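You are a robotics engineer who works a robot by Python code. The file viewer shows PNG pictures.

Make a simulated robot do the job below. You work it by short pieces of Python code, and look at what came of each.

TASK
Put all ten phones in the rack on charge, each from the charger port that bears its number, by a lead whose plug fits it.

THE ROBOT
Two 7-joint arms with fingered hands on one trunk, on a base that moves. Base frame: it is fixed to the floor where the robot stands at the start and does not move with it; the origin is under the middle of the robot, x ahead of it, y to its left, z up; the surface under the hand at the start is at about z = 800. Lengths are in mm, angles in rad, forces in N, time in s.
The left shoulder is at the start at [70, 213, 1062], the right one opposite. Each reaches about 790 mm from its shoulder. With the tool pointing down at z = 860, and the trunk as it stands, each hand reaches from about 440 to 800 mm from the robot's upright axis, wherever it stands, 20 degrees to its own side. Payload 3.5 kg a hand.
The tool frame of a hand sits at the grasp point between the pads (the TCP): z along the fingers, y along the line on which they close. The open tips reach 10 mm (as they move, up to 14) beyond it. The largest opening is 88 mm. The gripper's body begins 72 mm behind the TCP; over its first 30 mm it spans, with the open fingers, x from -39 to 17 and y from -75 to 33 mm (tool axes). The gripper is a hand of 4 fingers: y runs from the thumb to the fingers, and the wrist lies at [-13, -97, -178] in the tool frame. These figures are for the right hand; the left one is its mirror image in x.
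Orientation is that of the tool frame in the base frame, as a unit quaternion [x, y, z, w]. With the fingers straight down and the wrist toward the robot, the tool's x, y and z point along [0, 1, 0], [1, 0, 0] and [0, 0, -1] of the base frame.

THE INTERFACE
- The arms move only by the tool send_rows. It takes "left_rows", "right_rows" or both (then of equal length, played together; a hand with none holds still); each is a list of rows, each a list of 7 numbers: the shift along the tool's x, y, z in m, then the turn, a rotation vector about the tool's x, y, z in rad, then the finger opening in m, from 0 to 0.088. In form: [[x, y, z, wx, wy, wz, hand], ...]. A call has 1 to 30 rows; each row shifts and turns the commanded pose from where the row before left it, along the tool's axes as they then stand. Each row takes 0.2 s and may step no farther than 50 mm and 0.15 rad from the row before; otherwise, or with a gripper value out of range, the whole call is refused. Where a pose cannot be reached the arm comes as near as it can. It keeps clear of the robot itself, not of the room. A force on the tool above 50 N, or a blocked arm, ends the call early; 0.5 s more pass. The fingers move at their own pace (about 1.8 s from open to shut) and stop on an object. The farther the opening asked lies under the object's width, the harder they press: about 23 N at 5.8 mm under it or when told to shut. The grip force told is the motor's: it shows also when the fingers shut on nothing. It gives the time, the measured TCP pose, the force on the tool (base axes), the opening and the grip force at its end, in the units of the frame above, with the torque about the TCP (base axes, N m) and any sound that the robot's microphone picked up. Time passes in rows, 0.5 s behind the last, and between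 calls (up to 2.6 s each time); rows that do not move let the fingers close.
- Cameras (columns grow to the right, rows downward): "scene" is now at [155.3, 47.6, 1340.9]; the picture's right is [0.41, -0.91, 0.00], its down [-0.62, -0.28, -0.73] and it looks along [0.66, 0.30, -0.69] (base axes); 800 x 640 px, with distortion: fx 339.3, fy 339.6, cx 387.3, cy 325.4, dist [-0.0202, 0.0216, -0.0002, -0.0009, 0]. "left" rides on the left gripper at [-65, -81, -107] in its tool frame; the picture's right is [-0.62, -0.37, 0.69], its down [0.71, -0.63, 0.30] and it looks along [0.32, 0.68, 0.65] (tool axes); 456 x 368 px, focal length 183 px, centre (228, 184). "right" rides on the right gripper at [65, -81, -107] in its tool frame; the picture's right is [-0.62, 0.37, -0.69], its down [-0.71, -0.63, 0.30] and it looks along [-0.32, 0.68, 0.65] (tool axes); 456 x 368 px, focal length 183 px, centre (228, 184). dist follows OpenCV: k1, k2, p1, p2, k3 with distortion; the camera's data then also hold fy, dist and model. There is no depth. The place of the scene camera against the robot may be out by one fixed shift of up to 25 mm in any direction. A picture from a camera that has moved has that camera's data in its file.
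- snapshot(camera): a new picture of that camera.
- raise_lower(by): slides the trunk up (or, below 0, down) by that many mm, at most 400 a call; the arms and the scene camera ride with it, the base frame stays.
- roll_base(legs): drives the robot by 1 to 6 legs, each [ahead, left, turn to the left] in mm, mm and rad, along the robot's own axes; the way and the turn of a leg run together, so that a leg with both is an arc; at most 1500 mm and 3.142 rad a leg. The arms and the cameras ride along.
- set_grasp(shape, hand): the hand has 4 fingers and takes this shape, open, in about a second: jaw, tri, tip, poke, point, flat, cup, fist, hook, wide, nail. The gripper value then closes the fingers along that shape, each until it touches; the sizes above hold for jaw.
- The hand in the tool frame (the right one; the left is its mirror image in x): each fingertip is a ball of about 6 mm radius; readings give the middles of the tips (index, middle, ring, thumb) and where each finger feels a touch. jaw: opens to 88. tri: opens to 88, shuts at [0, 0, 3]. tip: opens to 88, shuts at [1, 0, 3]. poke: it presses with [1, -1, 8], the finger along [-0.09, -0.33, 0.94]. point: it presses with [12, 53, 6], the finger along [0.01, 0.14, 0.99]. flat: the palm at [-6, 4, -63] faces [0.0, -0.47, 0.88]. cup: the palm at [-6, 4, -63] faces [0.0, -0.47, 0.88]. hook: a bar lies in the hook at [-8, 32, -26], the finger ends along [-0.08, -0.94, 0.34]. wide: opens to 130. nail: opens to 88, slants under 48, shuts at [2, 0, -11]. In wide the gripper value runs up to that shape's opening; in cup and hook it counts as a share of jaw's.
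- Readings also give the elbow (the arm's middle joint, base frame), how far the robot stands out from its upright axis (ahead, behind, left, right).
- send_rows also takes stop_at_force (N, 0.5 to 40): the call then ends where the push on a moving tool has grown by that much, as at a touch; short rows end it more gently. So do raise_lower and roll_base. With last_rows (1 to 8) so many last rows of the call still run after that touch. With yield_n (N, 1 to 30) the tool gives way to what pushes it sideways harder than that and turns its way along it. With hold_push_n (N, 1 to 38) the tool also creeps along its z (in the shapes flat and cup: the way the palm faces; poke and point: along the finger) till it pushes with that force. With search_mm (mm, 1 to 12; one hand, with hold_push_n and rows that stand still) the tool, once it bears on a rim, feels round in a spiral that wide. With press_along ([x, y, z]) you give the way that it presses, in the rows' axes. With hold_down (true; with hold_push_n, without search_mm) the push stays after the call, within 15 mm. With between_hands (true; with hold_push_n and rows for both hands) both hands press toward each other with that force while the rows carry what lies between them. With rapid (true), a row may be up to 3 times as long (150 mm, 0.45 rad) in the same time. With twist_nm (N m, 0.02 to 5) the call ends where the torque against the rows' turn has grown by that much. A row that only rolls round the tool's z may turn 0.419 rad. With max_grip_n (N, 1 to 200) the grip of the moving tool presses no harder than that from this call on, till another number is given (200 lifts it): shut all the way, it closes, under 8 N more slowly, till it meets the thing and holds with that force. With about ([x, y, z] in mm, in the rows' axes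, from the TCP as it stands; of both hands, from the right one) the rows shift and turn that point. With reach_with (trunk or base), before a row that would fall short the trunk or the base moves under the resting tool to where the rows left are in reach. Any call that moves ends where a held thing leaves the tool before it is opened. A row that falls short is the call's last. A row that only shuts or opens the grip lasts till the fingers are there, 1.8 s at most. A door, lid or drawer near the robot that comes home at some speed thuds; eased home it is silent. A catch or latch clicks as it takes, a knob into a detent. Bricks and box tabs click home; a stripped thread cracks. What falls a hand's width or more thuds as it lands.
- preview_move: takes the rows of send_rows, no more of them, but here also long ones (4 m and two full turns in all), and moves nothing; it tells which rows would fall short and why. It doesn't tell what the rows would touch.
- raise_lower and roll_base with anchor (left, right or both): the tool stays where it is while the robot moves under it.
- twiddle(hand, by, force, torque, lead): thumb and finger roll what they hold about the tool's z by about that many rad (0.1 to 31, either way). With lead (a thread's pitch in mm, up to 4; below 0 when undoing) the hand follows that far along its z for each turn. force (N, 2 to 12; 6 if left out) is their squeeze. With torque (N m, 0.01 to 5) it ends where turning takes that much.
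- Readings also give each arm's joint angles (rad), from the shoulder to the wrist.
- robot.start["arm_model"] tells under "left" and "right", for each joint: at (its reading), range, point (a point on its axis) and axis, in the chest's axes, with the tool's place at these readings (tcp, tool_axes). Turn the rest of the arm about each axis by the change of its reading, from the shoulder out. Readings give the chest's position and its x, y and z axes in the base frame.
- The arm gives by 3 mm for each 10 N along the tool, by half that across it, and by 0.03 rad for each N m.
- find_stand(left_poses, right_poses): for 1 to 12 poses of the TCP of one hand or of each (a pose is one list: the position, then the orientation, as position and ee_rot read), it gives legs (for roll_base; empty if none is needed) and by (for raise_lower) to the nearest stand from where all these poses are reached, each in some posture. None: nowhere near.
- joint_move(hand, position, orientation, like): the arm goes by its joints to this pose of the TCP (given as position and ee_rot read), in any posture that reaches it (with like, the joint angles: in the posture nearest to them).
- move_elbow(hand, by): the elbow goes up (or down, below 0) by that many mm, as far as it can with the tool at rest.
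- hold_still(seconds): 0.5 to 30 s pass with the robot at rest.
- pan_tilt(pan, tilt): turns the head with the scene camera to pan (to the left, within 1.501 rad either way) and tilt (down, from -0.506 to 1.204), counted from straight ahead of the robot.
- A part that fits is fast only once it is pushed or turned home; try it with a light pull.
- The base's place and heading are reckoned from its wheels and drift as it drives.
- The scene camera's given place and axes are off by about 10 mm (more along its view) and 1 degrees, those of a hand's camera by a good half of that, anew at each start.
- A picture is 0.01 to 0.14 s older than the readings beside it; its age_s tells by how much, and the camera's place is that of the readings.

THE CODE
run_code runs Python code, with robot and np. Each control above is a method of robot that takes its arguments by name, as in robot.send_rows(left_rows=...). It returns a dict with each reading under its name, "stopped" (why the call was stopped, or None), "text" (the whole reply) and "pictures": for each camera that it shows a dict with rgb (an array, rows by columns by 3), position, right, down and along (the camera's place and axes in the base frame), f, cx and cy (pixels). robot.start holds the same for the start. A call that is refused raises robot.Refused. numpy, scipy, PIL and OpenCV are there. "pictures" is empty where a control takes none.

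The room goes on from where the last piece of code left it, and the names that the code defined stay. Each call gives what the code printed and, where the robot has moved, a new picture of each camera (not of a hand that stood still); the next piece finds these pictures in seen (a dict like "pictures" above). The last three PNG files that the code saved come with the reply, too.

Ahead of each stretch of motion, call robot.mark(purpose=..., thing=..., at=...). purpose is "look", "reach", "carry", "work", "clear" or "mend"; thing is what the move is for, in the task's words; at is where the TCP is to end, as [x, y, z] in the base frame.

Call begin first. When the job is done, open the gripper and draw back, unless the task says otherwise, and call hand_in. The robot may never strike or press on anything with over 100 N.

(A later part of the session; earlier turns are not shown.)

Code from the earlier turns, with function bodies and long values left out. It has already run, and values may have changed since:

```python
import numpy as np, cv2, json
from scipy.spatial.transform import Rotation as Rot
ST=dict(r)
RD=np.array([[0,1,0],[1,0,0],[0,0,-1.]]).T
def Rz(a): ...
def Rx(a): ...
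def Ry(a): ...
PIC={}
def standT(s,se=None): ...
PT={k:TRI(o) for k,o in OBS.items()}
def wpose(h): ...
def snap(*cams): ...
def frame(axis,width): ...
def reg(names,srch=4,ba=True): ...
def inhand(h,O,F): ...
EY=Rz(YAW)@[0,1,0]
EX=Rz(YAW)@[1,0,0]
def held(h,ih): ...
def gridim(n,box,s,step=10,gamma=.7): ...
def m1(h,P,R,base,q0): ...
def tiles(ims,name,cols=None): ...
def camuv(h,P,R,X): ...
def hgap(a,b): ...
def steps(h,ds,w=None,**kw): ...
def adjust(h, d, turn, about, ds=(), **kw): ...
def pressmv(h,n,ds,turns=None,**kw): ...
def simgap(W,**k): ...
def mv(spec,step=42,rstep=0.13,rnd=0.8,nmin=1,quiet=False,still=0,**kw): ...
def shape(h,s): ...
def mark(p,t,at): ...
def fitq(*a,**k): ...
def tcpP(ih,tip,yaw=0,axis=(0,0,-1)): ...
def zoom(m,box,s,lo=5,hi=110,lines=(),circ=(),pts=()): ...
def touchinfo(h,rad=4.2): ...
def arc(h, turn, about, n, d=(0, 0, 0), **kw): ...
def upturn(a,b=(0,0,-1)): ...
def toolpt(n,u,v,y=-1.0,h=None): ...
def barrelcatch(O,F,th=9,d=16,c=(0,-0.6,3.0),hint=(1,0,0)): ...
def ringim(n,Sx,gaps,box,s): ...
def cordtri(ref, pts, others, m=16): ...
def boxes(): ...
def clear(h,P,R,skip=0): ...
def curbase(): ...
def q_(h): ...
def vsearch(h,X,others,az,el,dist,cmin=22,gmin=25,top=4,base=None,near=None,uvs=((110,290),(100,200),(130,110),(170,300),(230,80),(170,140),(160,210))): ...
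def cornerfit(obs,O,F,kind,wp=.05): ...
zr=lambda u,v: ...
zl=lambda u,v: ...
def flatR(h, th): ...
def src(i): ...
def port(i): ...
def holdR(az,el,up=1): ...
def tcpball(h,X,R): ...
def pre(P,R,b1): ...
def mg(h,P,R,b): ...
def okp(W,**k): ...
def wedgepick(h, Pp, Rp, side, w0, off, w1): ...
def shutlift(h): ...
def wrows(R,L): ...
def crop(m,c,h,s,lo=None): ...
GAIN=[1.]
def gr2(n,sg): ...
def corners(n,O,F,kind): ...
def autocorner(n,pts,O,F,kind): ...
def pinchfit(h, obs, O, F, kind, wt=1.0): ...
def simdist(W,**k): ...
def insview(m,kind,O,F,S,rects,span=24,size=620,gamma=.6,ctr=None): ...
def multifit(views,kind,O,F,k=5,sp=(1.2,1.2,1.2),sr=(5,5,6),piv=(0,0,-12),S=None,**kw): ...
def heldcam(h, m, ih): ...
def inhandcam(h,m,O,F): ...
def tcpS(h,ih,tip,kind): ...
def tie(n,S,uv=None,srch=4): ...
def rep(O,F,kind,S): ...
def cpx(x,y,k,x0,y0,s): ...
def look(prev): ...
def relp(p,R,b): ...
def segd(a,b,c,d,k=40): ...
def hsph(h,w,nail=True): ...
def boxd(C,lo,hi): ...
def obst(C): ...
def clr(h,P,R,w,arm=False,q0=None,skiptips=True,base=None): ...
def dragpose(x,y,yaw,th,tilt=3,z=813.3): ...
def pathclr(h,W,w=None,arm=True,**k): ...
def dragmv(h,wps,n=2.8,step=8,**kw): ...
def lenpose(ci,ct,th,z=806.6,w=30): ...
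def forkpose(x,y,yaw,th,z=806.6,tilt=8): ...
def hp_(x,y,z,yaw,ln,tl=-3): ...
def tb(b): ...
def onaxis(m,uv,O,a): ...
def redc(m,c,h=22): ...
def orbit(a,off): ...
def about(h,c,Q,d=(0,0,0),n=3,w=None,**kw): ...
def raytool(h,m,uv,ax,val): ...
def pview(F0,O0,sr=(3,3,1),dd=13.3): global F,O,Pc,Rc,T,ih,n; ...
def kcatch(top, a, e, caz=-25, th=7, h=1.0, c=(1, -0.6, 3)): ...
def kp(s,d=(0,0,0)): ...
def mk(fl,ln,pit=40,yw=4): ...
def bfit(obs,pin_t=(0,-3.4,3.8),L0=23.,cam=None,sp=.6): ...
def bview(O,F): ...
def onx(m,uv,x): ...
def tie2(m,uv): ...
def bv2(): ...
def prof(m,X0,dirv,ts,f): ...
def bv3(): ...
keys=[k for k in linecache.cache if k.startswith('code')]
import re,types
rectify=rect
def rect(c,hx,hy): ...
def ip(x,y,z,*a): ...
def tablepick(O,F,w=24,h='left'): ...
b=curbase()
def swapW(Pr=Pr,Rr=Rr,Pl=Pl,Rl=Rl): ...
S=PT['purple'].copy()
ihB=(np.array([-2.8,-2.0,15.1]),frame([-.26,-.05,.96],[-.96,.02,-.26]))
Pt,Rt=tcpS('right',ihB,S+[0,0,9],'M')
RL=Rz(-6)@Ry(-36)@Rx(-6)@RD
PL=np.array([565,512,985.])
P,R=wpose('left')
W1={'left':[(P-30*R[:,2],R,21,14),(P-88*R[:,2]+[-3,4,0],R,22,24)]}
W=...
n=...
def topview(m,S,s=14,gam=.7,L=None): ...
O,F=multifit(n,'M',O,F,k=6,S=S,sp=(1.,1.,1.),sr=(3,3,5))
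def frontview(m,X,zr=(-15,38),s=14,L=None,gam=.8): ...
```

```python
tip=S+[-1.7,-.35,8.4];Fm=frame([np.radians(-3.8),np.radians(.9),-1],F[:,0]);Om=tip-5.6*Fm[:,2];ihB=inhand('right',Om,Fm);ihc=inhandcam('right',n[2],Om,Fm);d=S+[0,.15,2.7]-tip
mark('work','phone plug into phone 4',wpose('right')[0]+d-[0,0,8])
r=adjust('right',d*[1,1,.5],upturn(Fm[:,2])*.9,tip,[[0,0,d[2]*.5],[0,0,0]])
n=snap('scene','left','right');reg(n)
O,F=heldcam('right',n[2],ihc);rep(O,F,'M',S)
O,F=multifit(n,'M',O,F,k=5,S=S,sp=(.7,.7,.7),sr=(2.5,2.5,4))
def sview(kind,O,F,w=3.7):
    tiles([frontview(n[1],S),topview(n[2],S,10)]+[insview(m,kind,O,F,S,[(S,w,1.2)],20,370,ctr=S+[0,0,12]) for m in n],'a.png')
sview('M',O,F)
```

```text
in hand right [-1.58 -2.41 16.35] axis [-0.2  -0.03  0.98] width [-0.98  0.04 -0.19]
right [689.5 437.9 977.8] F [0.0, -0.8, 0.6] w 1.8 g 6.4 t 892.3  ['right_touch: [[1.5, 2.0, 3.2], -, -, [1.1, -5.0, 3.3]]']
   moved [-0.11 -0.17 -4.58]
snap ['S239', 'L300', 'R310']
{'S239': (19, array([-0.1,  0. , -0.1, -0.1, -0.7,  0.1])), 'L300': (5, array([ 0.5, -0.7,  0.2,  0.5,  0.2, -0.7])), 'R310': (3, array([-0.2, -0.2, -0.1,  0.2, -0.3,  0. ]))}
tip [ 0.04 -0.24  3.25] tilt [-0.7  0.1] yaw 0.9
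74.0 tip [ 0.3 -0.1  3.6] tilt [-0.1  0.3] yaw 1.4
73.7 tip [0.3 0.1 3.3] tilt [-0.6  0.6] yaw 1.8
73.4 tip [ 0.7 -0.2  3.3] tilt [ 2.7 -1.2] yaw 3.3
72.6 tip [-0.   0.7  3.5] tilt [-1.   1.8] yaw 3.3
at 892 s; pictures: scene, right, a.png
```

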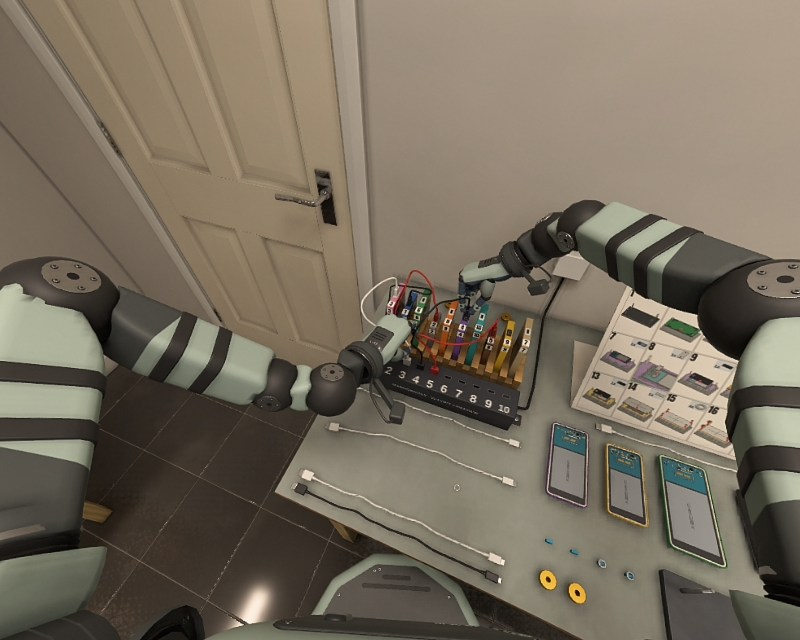

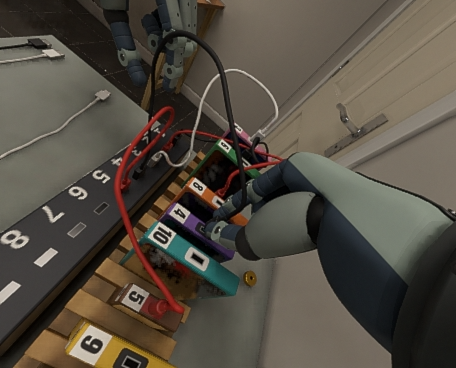

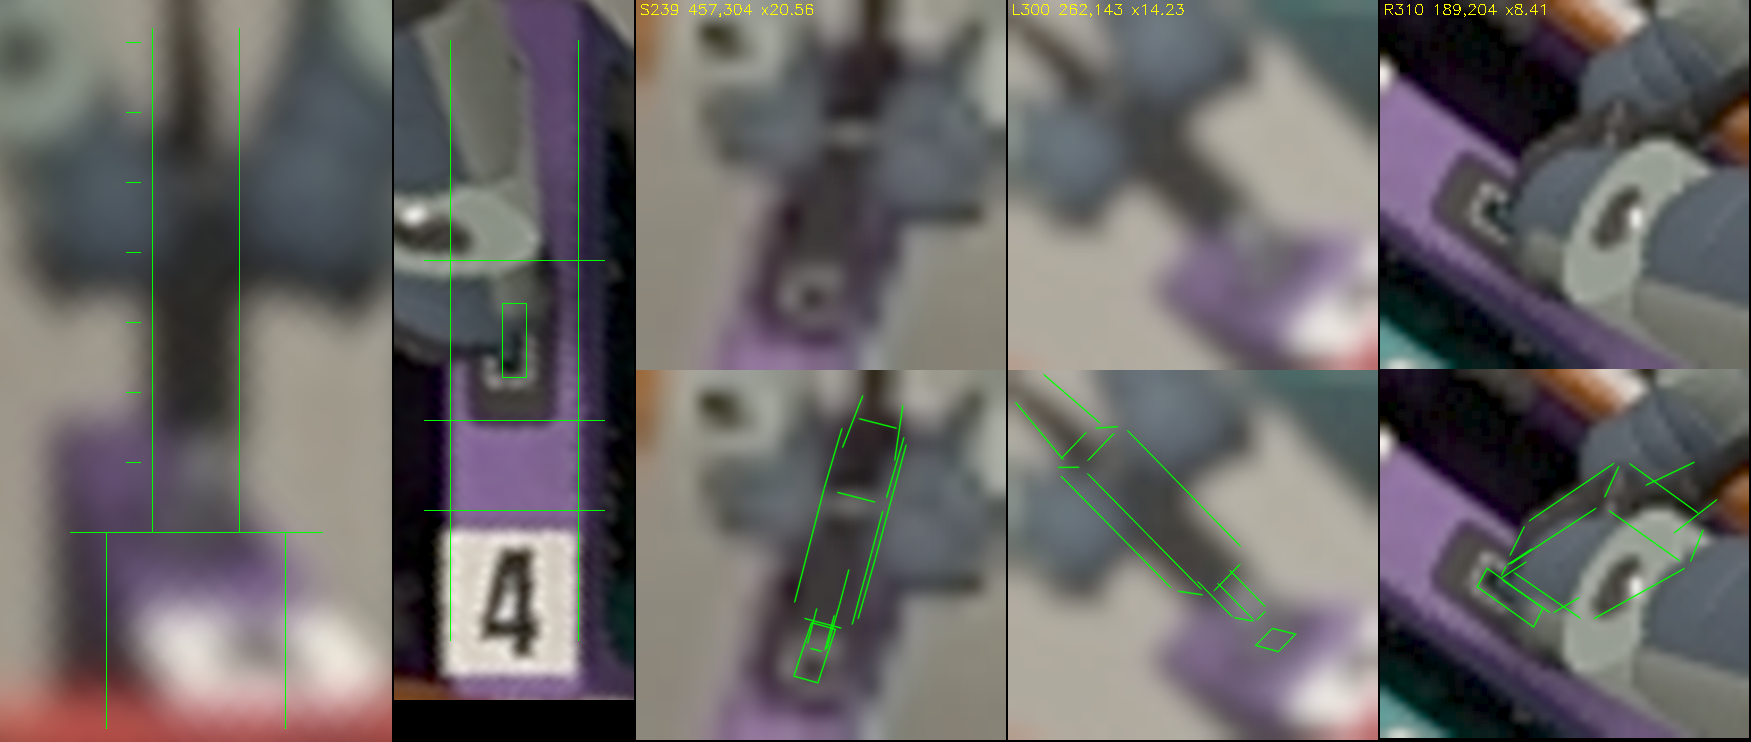

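```python
ihc=inhandcam('right',n[2],O,F)
r=steps('right',[[-.15,.35,-1]]+[[0,0,-1.2]]*6,stop_at_force=2.5)
n=snap('scene','left','right');reg(n);O,F=heldcam('right',n[2],ihc);rep(O,F,'M',S)
O,F=multifit(n,'M',O,F,k=3,S=S,sp=(.6,.6,.8),sr=(2.5,2.5,3));sview('M',O,F)
```

```text
right [690.  440.  975.2] F [-0.8, -0.4, 1.8] w 1.8 g 7.6 t 893.8 stopped in row 5 (right hand): the force on the tool changed by as muc ['right_touch: [[0.3, 1.7, 3.0], -, -, [1.6, -5.1, 2.7]]']
   moved [-0.02  1.3  -2.38]
snap ['S240', 'L301', 'R311']
{'S240': (19, array([-0.1,  0. , -0. , -0.1, -0.7,  0.1])), 'L301': (5, array([ 0.5, -0.6,  0.3,  0.5,  0.2, -0.6])), 'R311': (4, array([-0.4,  0. , -0.3, -0.1, -0.5, -0. ]))}
tip [0.44 0.54 1.3 ] tilt [-0.2  0.3] yaw 1.5
74.7 tip [ 0.  -0.1  1.2] tilt [-1.3 -1.4] yaw 2.3
74.4 tip [-0.3 -0.2  1.5] tilt [ 0.9 -1.4] yaw 1.7
73.8 tip [-0.2  0.1  1. ] tilt [-1.8 -0.5] yaw 3.9
at 894 s; pictures: scene, a.png
```

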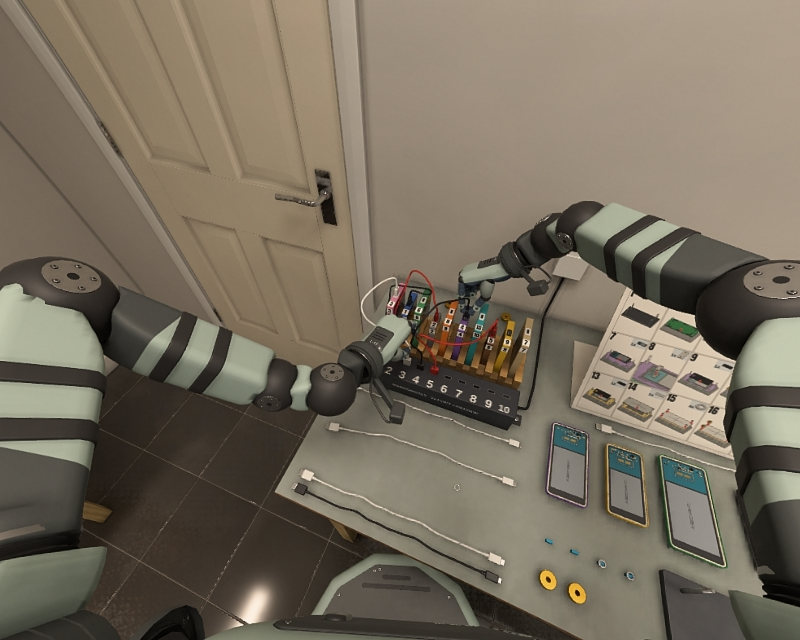

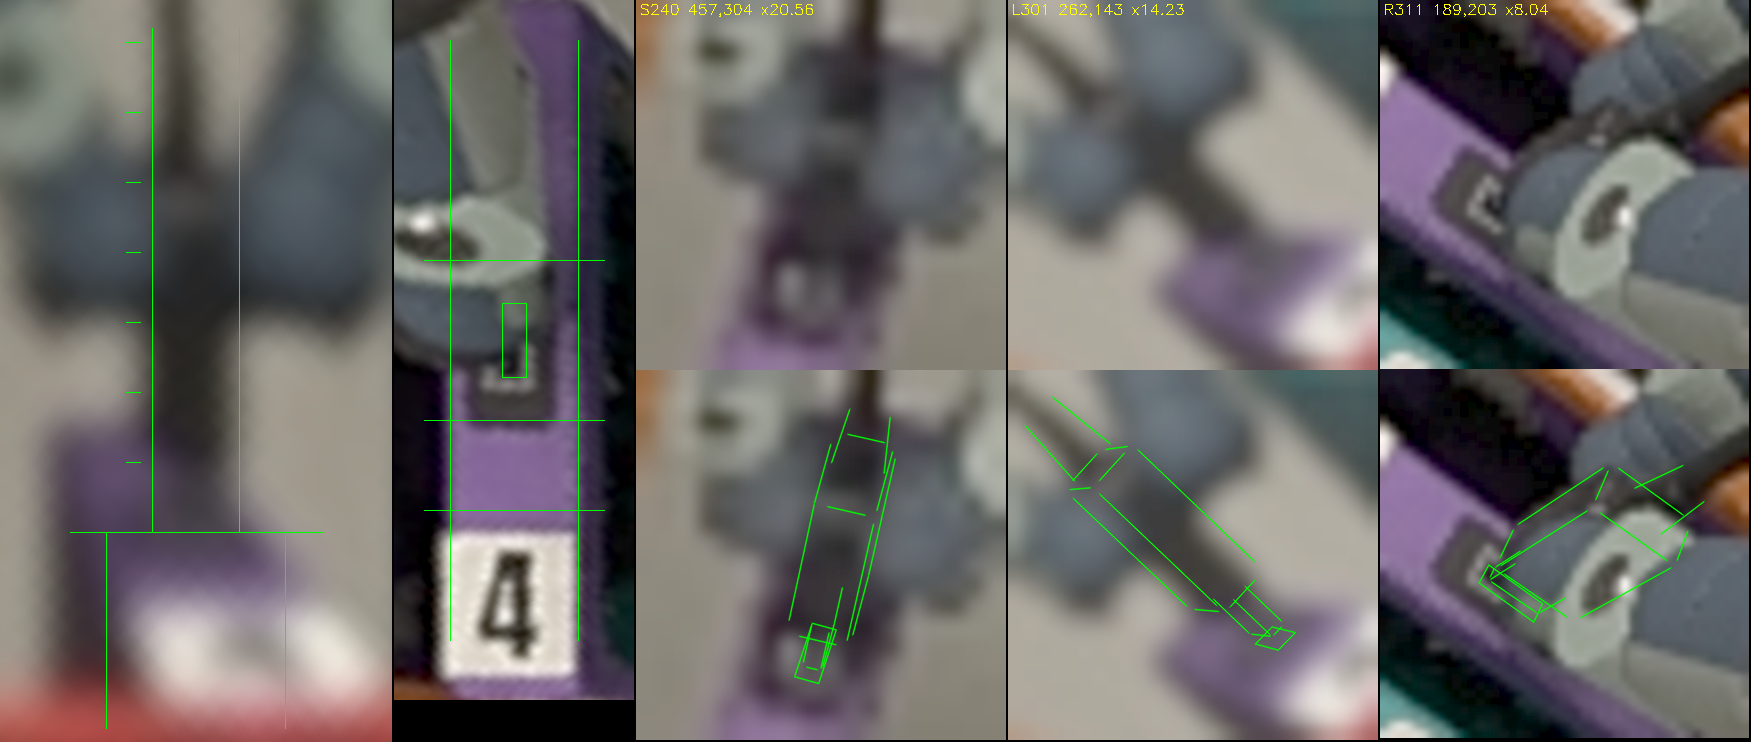

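```python
r=pressmv('right',6.5,[[-.3,-.25,0]]*3+[[0,0,0]]*4,max_grip_n=9);print(ST['right_fingertips'])
n=snap('scene','left','right');reg(n);O,F=heldcam('right',n[2],ihc);rep(O,F,'M',S)
O,F=multifit(n,'M',O,F,k=3,S=S,sp=(.6,.6,.8),sr=(2.5,2.5,3));sview('M',O,F)
```

```text
right [689.3 439.1 972.9] F [0.0, -0.6, 7.0] w 2.3 g 9.2 t 895.4  ['right_mean force: [-0.19, -0.5, 5.98]', 'right_touch: [[3.1, 3.8, 2.9], -, -, [2.2, -3.9, 2.7]]']
   moved [-0.89 -0.64 -2.39]
[[3.5, 6.2, 4.1], [-7.1, -1.6, -49.2], [-20.9, -3.2, -55.0], [0.8, -8.2, 2.3]]
snap ['S241', 'L302', 'R312']
{'S241': (18, array([-0.1,  0. , -0. ,  0.1, -0.8,  0. ])), 'L302': (5, array([ 0.5, -0.5,  0. ,  0.4,  0.4, -0.6])), 'R312': (4, array([-0.6, -0.5,  0. , -0.8,  0.3,  0.5]))}
tip [-0.36  0.47 -0.53] tilt [-0.1  0.5] yaw 1.5
80.9 tip [-1.1 -0.3 -0.8] tilt [-0.5 -3.2] yaw 1.2
73.2 tip [ 0.1 -0.1 -0.6] tilt [ 2.1 -2.5] yaw 1.5
55.9 tip [ 0.1 -0.2 -0.7] tilt [-3.7  0.1] yaw 2.5
at 895 s; pictures: scene, a.png
```

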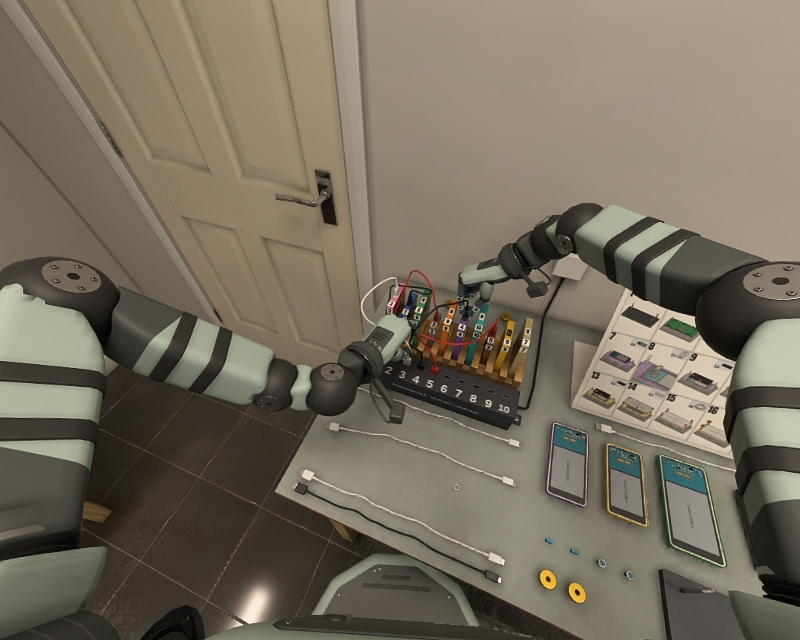

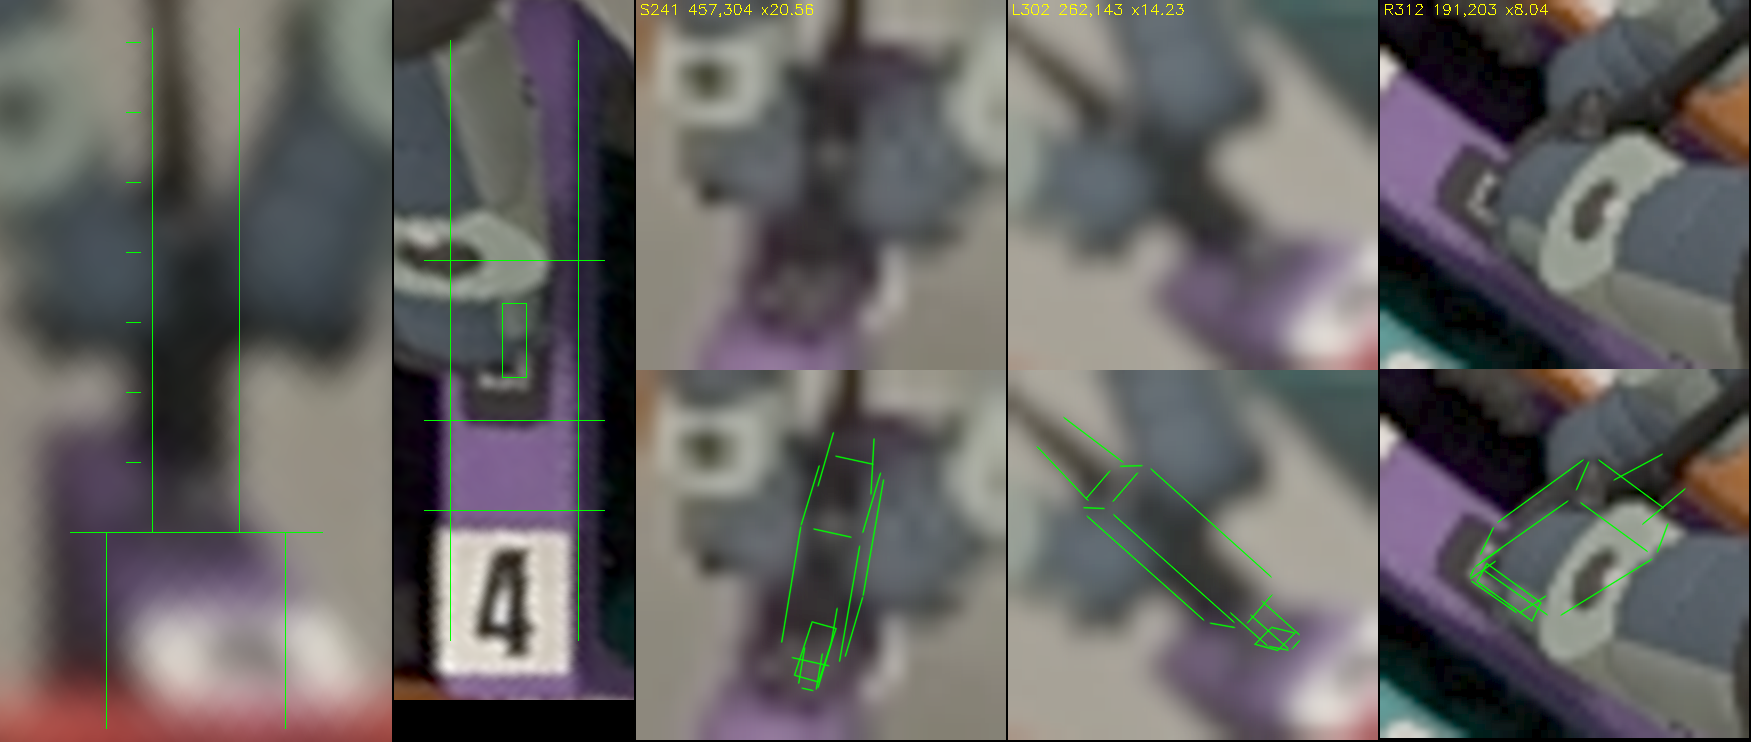

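```python
r=pressmv('right',14,[[-.35,-.4,0]]*4+[[0,0,0]]*5,max_grip_n=15);print(ST['right_fingertips'])
n=snap('scene','left','right');reg(n);O,F=heldcam('right',n[2],ihc);rep(O,F,'M',S)
O,F=multifit(n,'M',O,F,k=3,S=S,sp=(.6,.6,1.),sr=(2.5,2.5,3));sview('M',O,F)
```

```text
right [688.  437.5 969.7] F [-1.5, 1.7, 14.0] w 2.5 g 15.0 t 897.3  ['right_mean force: [-1.84, 0.41, 13.32]', 'right_touch: [[1.2, 4.0, 2.6], -, -, [2.0, -3.0, 1.9]]']
   moved [-1.69 -1.61 -3.83]
[[1.4, 6.7, 4.2], [-7.1, -1.6, -49.2], [-20.9, -3.2, -55.0], [2.6, -5.6, 1.2]]
snap ['S242', 'L303', 'R313']
{'S242': (18, array([-0.2, -0. , -0.1, -0. , -0.7,  0.2])), 'L303': (6, array([ 0.2, -0.1, -0.3, -0. ,  0.3, -0.2])), 'R313': (3, array([-0.2, -0.8, -0.1,  0.7, -0.3,  0.6]))}
tip [-2.11  0.35 -4.04] tilt [0.3 0.6] yaw 1.9
63.3 tip [-2.8  1.  -5.3] tilt [-0.4  2.7] yaw -2.5
59.0 tip [-2.5  1.5 -5. ] tilt [-0.6  2.7] yaw -0.2
56.9 tip [-3.   0.8 -3.7] tilt [-0.8  2.6] yaw 3.1
at 897 s; pictures: scene, right, a.png
```

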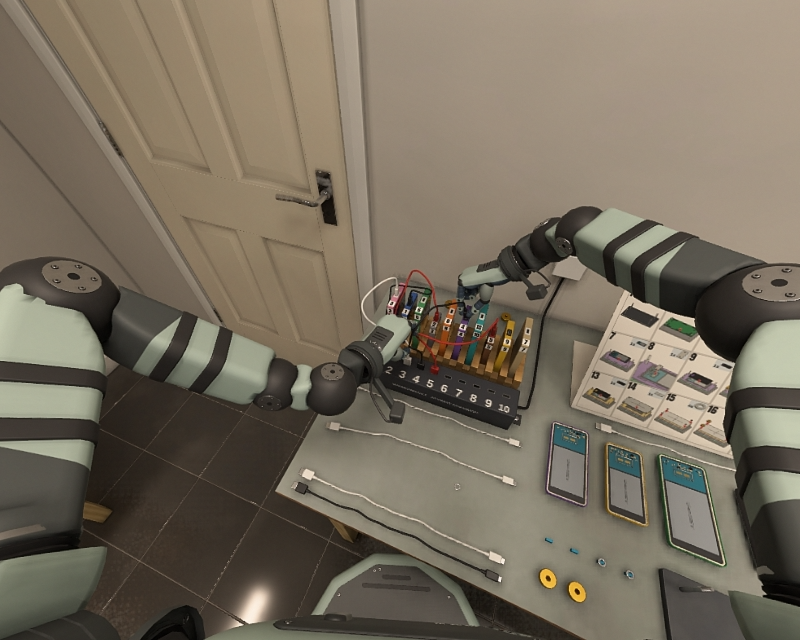

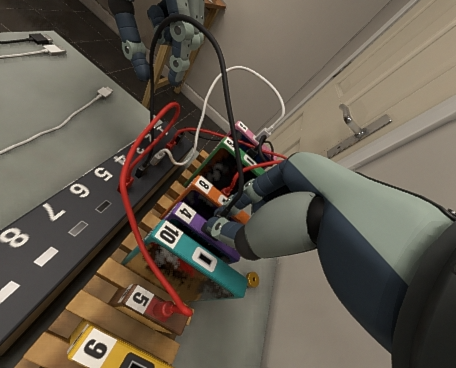

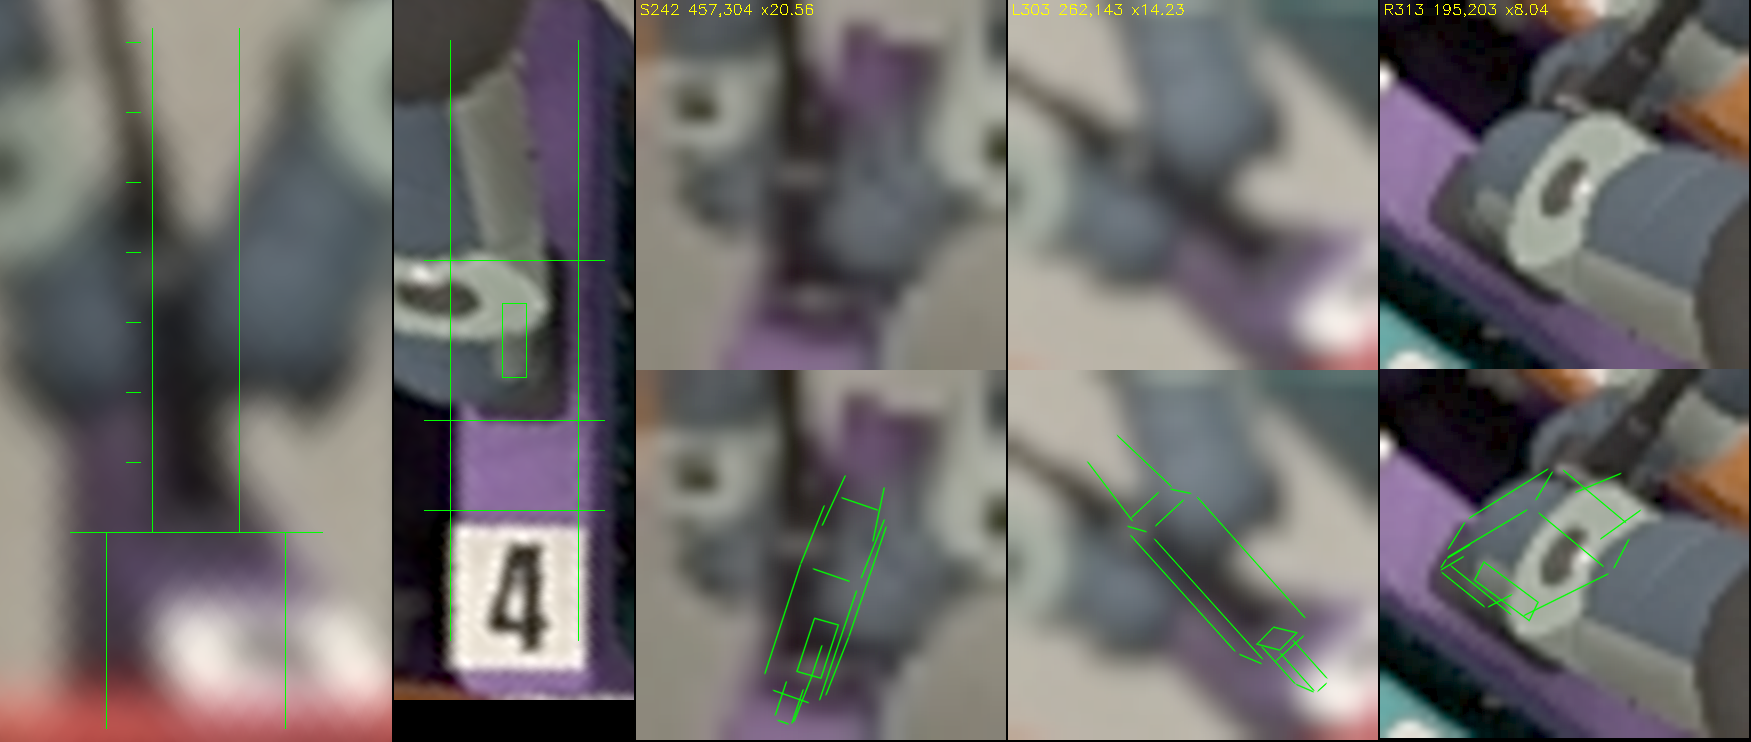

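```python
mark('mend','phone plug into phone 4',wpose('right')[0]+[1,0,3])
r=steps('right',[[1.0,.3,3],[.9,.3,2.6],[.5,.2,1.6],[0,0,0],[0,0,0],[0,0,0]],max_grip_n=10);print(ST['right_fingertips'])
n=snap('scene','left','right');reg(n)
tiles([frontview(n[1],S),frontview(n[0],S),topview(n[2],S,10),gridim(n[2],(190,195,240,245),14,5,gamma=.55)],'a.png')
```

```text
right [690.6 438.5 970.9] F [-1.0, 1.2, 4.8] w 2.5 g 10.7 t 898.6  ['right_mean force: [-1.52, 0.45, 5.21]', 'right_touch: [[1.9, 3.1, 3.4], -, -, [0.7, -3.6, 2.7]]']
   moved [ 2.65 -0.01  1.34]
[[1.4, 5.3, 4.0], [-7.1, -1.6, -49.2], [-20.9, -3.2, -55.0], [1.7, -8.6, 1.8]]
snap ['S243', 'L304', 'R314']
{'S243': (18, array([-0.1, -0. , -0.1, -0. , -0.7,  0. ])), 'L304': (6, array([ 0.2, -0.4,  0.3,  0.6,  0.1, -0.1])), 'R314': (3, array([-0.3, -0.4, -0.3,  0.3, -0.5,  0.4]))}
at 899 s; pictures: scene, right, a.png
```

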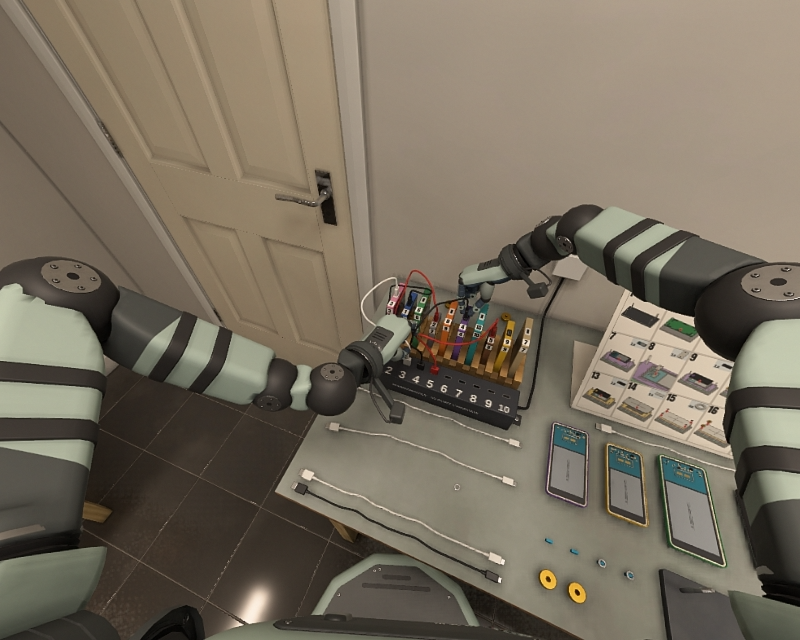

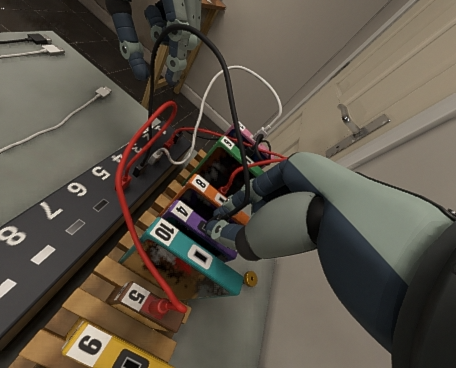

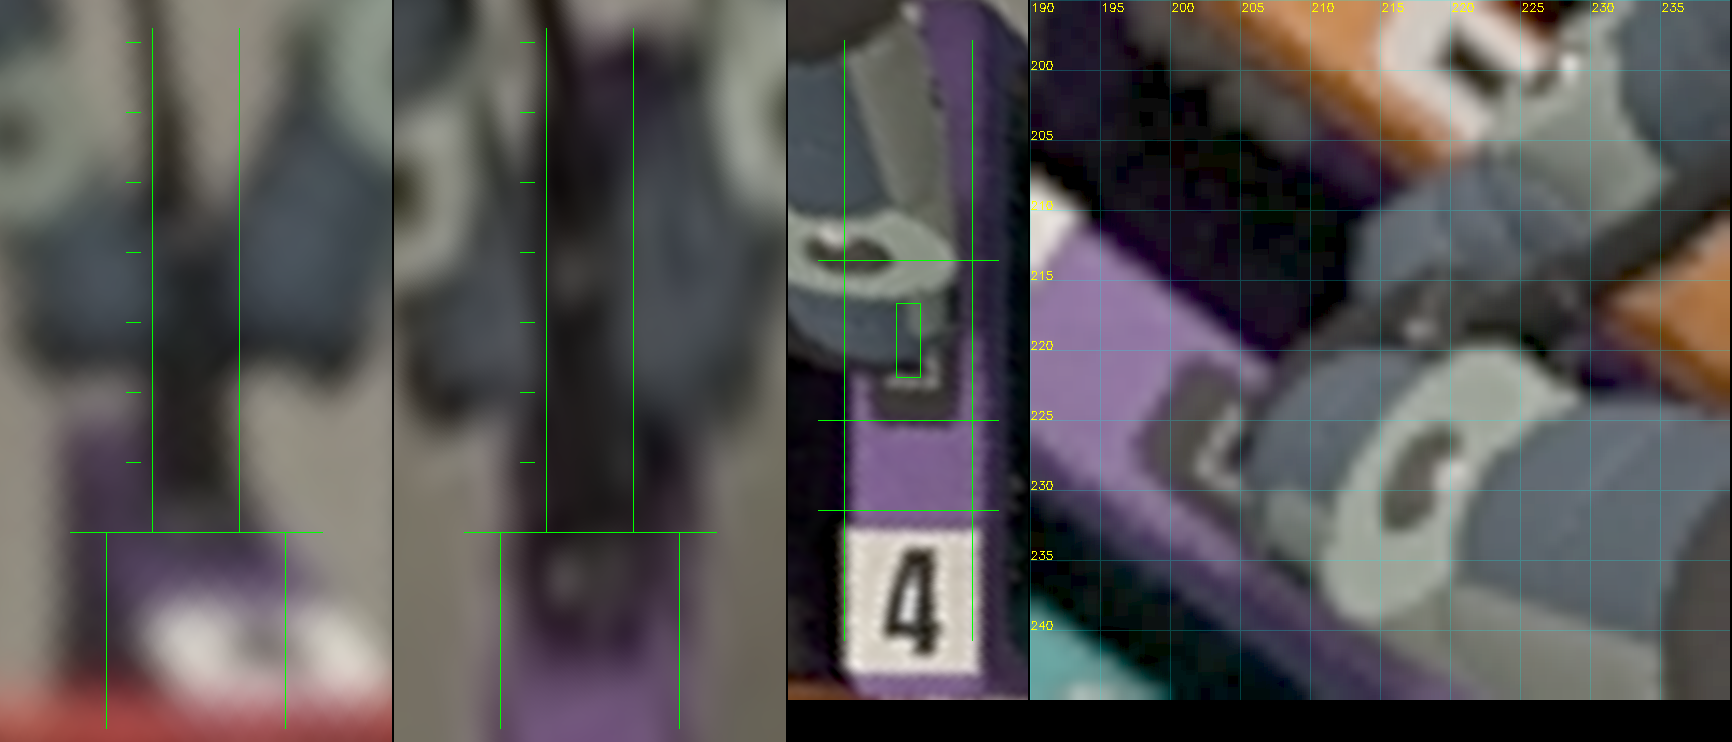

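```python
r=pressmv('right',7,[[-.4,-.7,0]]*3+[[0,0,0]]*4,max_grip_n=13);print(ST['right_fingertips'])
n=snap('scene','left','right');reg(n)
def v4(): tiles([frontview(n[1],S),frontview(n[0],S),topview(n[2],S,10),gridim(n[2],(190,195,240,245),14,5,gamma=.55)],'a.png')
v4()
```

```text
right [689.7 437.5 970.7] F [-1.6, 0.8, 7.3] w 2.0 g 13.1 t 900.3  ['right_mean force: [-1.05, 0.35, 6.23]', 'right_touch: [[1.4, 2.7, 2.6], -, -, [1.2, -4.1, 2.0]]']
   moved [-0.82 -1.43 -0.01]
[[0.9, 4.8, 3.4], [-7.1, -1.6, -49.2], [-20.9, -3.2, -55.0], [1.7, -8.6, 1.8]]
snap ['S244', 'L305', 'R315']
{'S244': (18, array([-0.1, -0. , -0.1,  0. , -0.7,  0. ])), 'L305': (6, array([ 0.2, -0.3,  0.2,  0.7,  0.3,  0.1])), 'R315': (3, array([-0.4, -0.2, -0.2,  0.2, -0.5,  0.2]))}
at 900 s; pictures: scene, a.png
```

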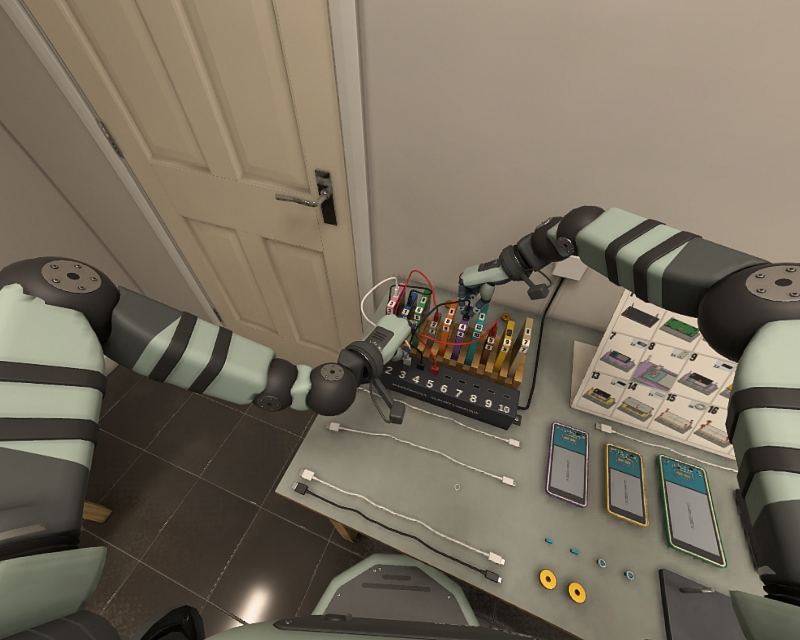

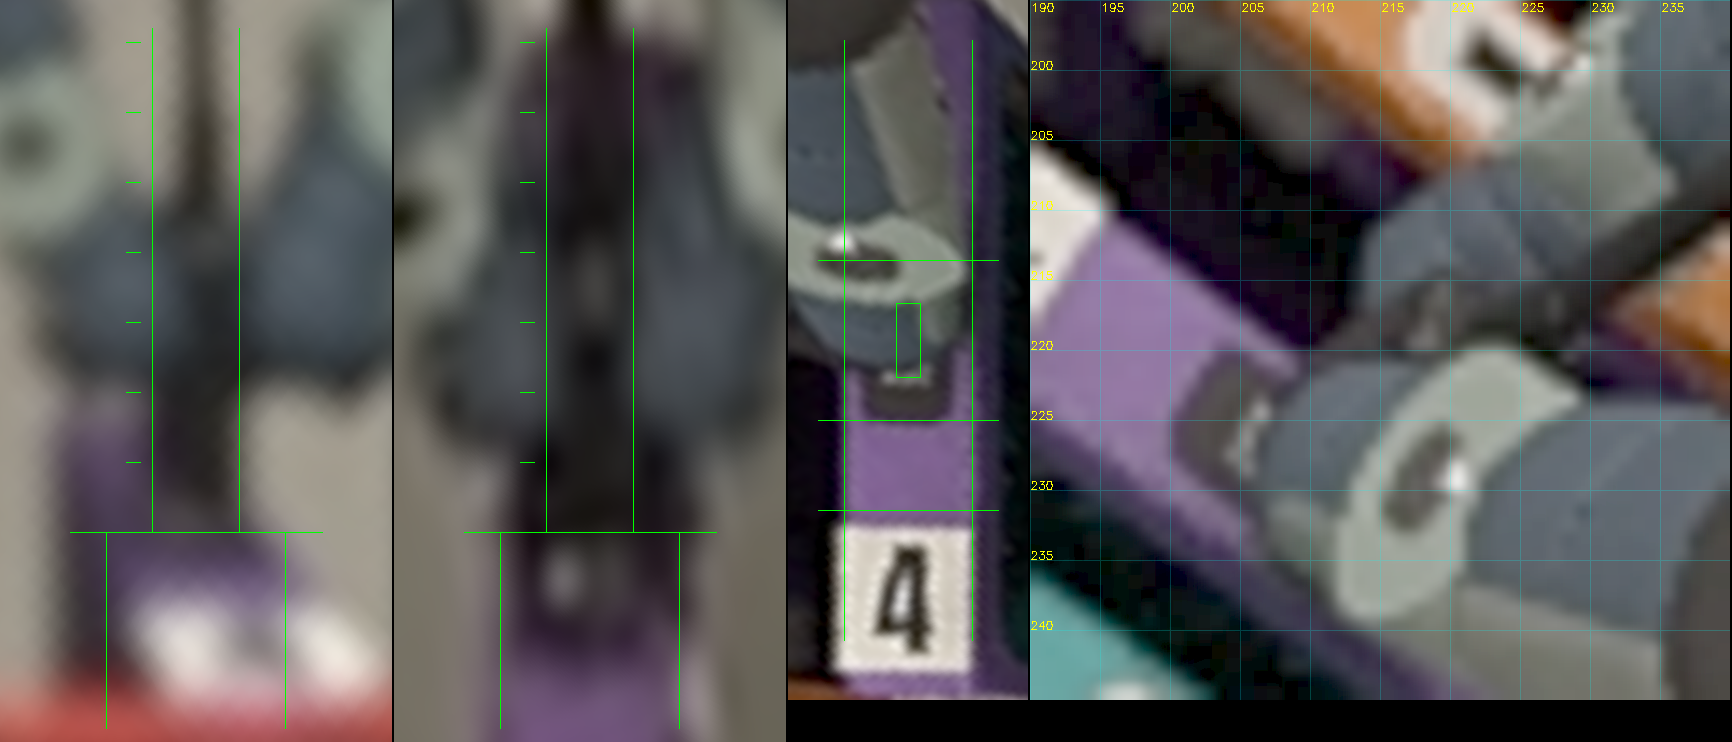

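```python
for dx,tx in((0,0),(1,3),(-1,-3),(1.5,6)):
    F0=frame([np.radians(tx),0,-1],EX);O0=S+[dx,-.4,3.8];O,F,sc=fitq(n,'M',O0,F0,sp=(.7,.5,.7),sr=(3,2,3),piv=(0,0,-10));print('%.1f'%sc,(O-S).round(1),end=' ');rep(O,F,'M',S)
ims=[]
for dx,tx in((0,0),(1.2,5)):
    F0=frame([np.radians(tx),0,-1],EX);O0=S+[dx,-.4,3.8];ims.append(insview(n[2],'M',O0,F0,S,[(S,3.7,1.2)],15,560,ctr=S+[0,0,12],gamma=.45))
ims.append(insview('R310','M',*heldcam('right','R310',ihc),S,[(S,3.7,1.2)],15,560,ctr=S+[0,0,16],gamma=.45))
tiles(ims,'a.png')
```

```text
68.6 [-0.2 -0.5  4.1] tip [-0.35 -0.66 -1.53] tilt [-1.1 -1.3] yaw -0.3
64.8 [ 0.9 -0.4  4.1] tip [ 1.12 -0.44 -1.46] tilt [ 2.4 -0.7] yaw 0.2
69.9 [-0.7 -0.6  4. ] tip [-1.   -0.76 -1.56] tilt [-3.1 -1.6] yaw -0.1
59.9 [ 1.6 -0.4  4.1] tip [ 2.09 -0.45 -1.51] tilt [ 4.9 -0.7] yaw 0.3
at 900 s; pictures: a.png
```

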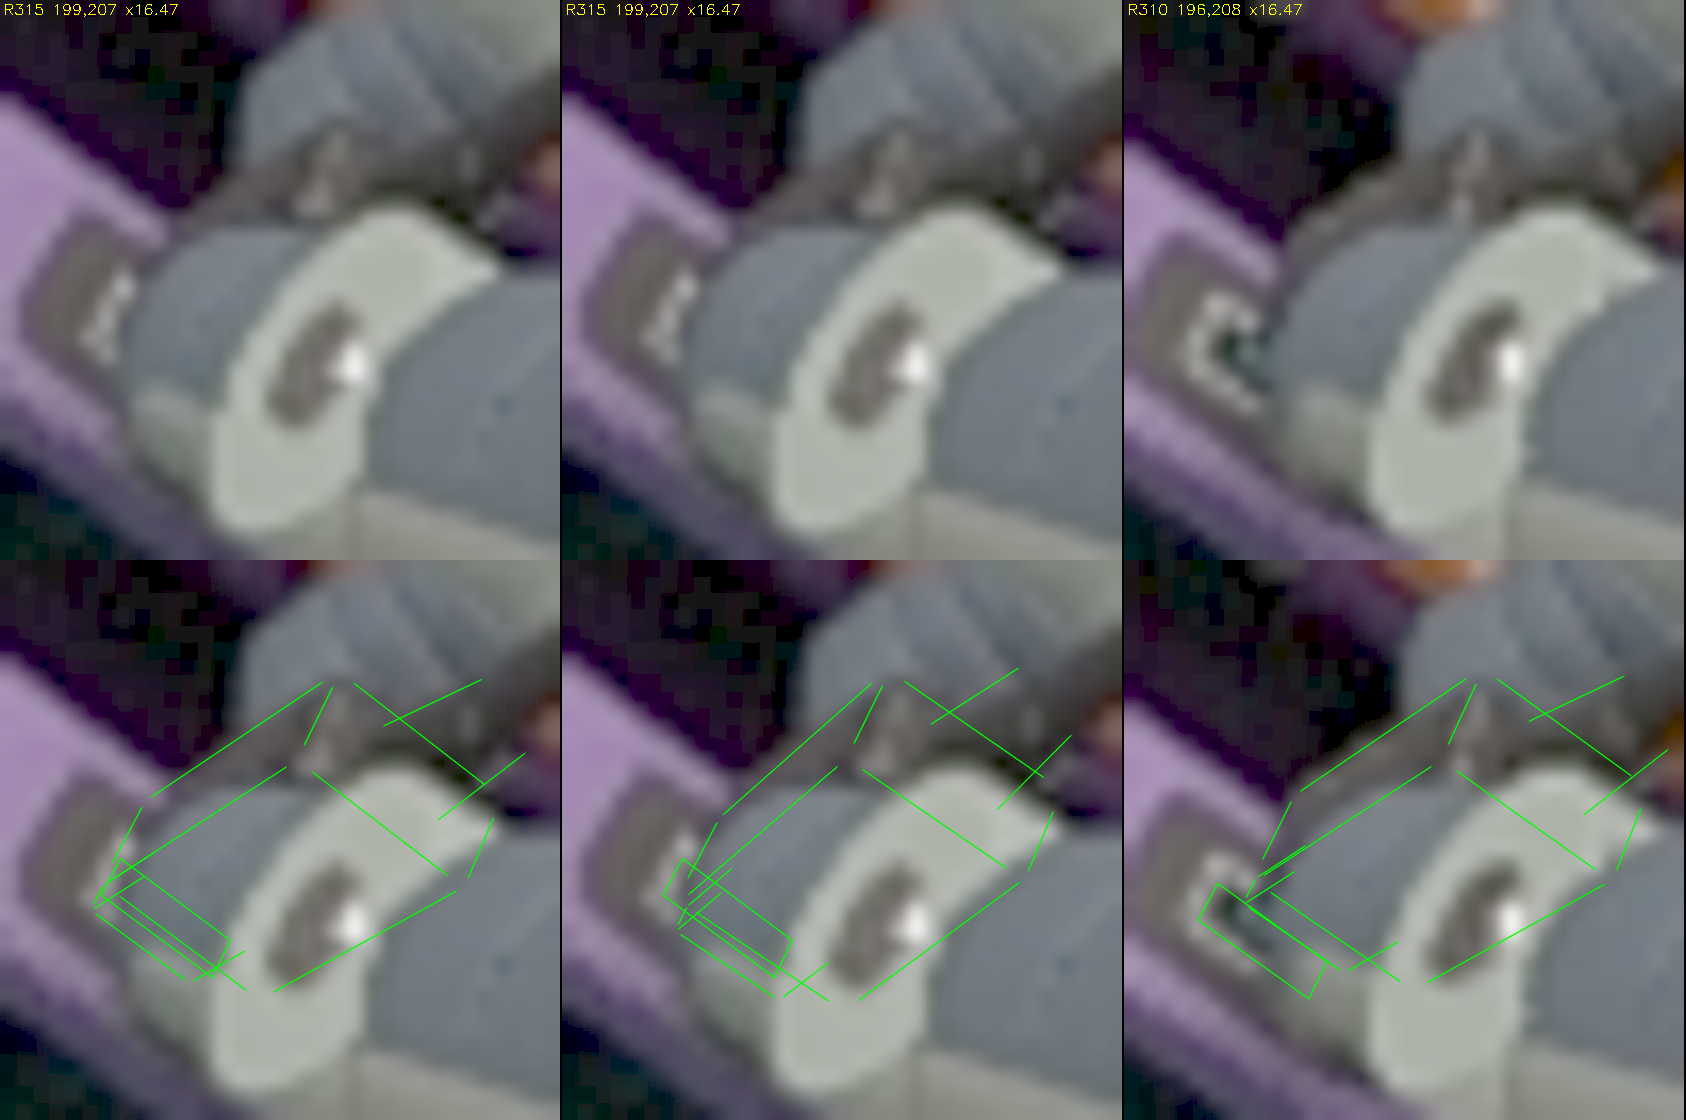

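```python
last=None
for k in PIC:
    if k[0]!='S' or 'hands' not in PIC[k]: continue
    P,R=PIC[k]['hands']['right'];st=PIC[k]['st']
    for nm in('blue','pink','purple'):
        d=P-PT[nm]
        if np.hypot(d[0],d[1])<9 and d[2]<40 and st['t']!=last:
            last=st['t'];T=np.array(st['right_fingertips'])[[0,3]]@R.T+P-PT[nm];print(k,nm,st['t'],T.mean(0).round(1),'F',st['right_contact_force'],'g',st['right_grip_force'],'yaw %.0f'%np.degrees(np.arctan2(R[1,1],R[0,1])))
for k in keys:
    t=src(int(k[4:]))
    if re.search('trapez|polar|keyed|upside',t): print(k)
```

```text
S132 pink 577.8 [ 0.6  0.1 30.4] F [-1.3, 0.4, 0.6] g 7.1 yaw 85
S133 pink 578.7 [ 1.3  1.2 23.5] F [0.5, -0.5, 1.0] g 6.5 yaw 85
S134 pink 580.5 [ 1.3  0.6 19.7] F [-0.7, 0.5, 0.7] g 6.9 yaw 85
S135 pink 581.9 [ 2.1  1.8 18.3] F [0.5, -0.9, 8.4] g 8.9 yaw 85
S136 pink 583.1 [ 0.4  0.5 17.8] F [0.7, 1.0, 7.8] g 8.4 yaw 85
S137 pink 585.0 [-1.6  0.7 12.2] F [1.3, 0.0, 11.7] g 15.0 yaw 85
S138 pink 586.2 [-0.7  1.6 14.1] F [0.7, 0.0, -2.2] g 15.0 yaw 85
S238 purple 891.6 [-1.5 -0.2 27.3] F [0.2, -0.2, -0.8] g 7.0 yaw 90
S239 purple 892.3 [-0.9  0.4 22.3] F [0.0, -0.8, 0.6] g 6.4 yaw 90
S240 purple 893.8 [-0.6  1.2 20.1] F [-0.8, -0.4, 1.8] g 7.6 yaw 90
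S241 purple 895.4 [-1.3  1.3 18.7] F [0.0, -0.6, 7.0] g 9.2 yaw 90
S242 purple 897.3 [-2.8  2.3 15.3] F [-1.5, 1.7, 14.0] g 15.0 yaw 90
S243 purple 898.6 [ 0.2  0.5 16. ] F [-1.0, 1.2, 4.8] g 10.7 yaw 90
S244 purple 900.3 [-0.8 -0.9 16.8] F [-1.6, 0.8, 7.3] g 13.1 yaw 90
at 900 s; pictures: none, as the robot has not moved
```

```python
last=None
for k in PIC:
    st=PIC[k].get('st') or {}
    if 'right_contact_force' not in st or st['t']==last or st['t']>560: continue
    Rs,ts_=standT(PIC[k]['stand']);kp_=[q for q in st if q.startswith('right') and 'pos' in q][0];P=Rs@np.array(st[kp_])+ts_;R=Rs@Rot.from_quat(st['right_ee_rot']).as_matrix();d=P-PT['blue']
    if np.hypot(d[0],d[1])<12 and d[2]<40:
        last=st['t'];T=np.array(st['right_fingertips'])[[0,3]]@R.T+P-PT['blue'];print(k,st['t'],T.mean(0).round(1),'F',st['right_contact_force'],'g',st['right_grip_force'],'yaw %.0f'%np.degrees(np.arctan2(R[1,1],R[0,1])),st.get('heard'))
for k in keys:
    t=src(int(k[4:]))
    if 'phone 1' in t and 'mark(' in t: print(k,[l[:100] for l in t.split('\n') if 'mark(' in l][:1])
```

```text
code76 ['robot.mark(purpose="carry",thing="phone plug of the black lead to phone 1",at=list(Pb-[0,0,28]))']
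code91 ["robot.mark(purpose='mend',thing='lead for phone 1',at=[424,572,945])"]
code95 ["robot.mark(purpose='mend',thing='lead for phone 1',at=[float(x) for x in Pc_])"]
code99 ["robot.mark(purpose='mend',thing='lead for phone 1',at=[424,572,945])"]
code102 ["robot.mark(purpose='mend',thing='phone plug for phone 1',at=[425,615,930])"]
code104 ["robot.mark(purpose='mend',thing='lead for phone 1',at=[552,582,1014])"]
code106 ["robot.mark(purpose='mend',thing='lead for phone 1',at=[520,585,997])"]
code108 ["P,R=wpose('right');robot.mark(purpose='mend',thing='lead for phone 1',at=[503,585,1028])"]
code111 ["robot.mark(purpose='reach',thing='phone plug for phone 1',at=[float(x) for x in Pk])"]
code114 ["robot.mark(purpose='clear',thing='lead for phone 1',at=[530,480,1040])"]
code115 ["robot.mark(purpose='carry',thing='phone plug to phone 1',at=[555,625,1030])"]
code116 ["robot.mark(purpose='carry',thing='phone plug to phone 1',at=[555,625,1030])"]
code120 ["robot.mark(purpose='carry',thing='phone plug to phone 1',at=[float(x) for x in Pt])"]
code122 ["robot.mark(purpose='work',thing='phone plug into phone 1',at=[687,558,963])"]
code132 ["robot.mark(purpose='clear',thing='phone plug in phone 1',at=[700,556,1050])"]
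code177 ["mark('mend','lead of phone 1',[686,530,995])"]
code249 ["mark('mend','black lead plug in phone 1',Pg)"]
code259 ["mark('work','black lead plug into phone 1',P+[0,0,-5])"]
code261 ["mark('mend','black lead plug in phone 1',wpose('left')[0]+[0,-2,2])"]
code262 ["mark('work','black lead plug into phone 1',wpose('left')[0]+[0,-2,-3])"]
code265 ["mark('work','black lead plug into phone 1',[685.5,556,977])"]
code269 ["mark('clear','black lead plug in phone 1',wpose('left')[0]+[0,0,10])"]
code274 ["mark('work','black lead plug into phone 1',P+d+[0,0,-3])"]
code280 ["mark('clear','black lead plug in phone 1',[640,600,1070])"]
at 900 s; pictures: none, as the robot has not moved
```

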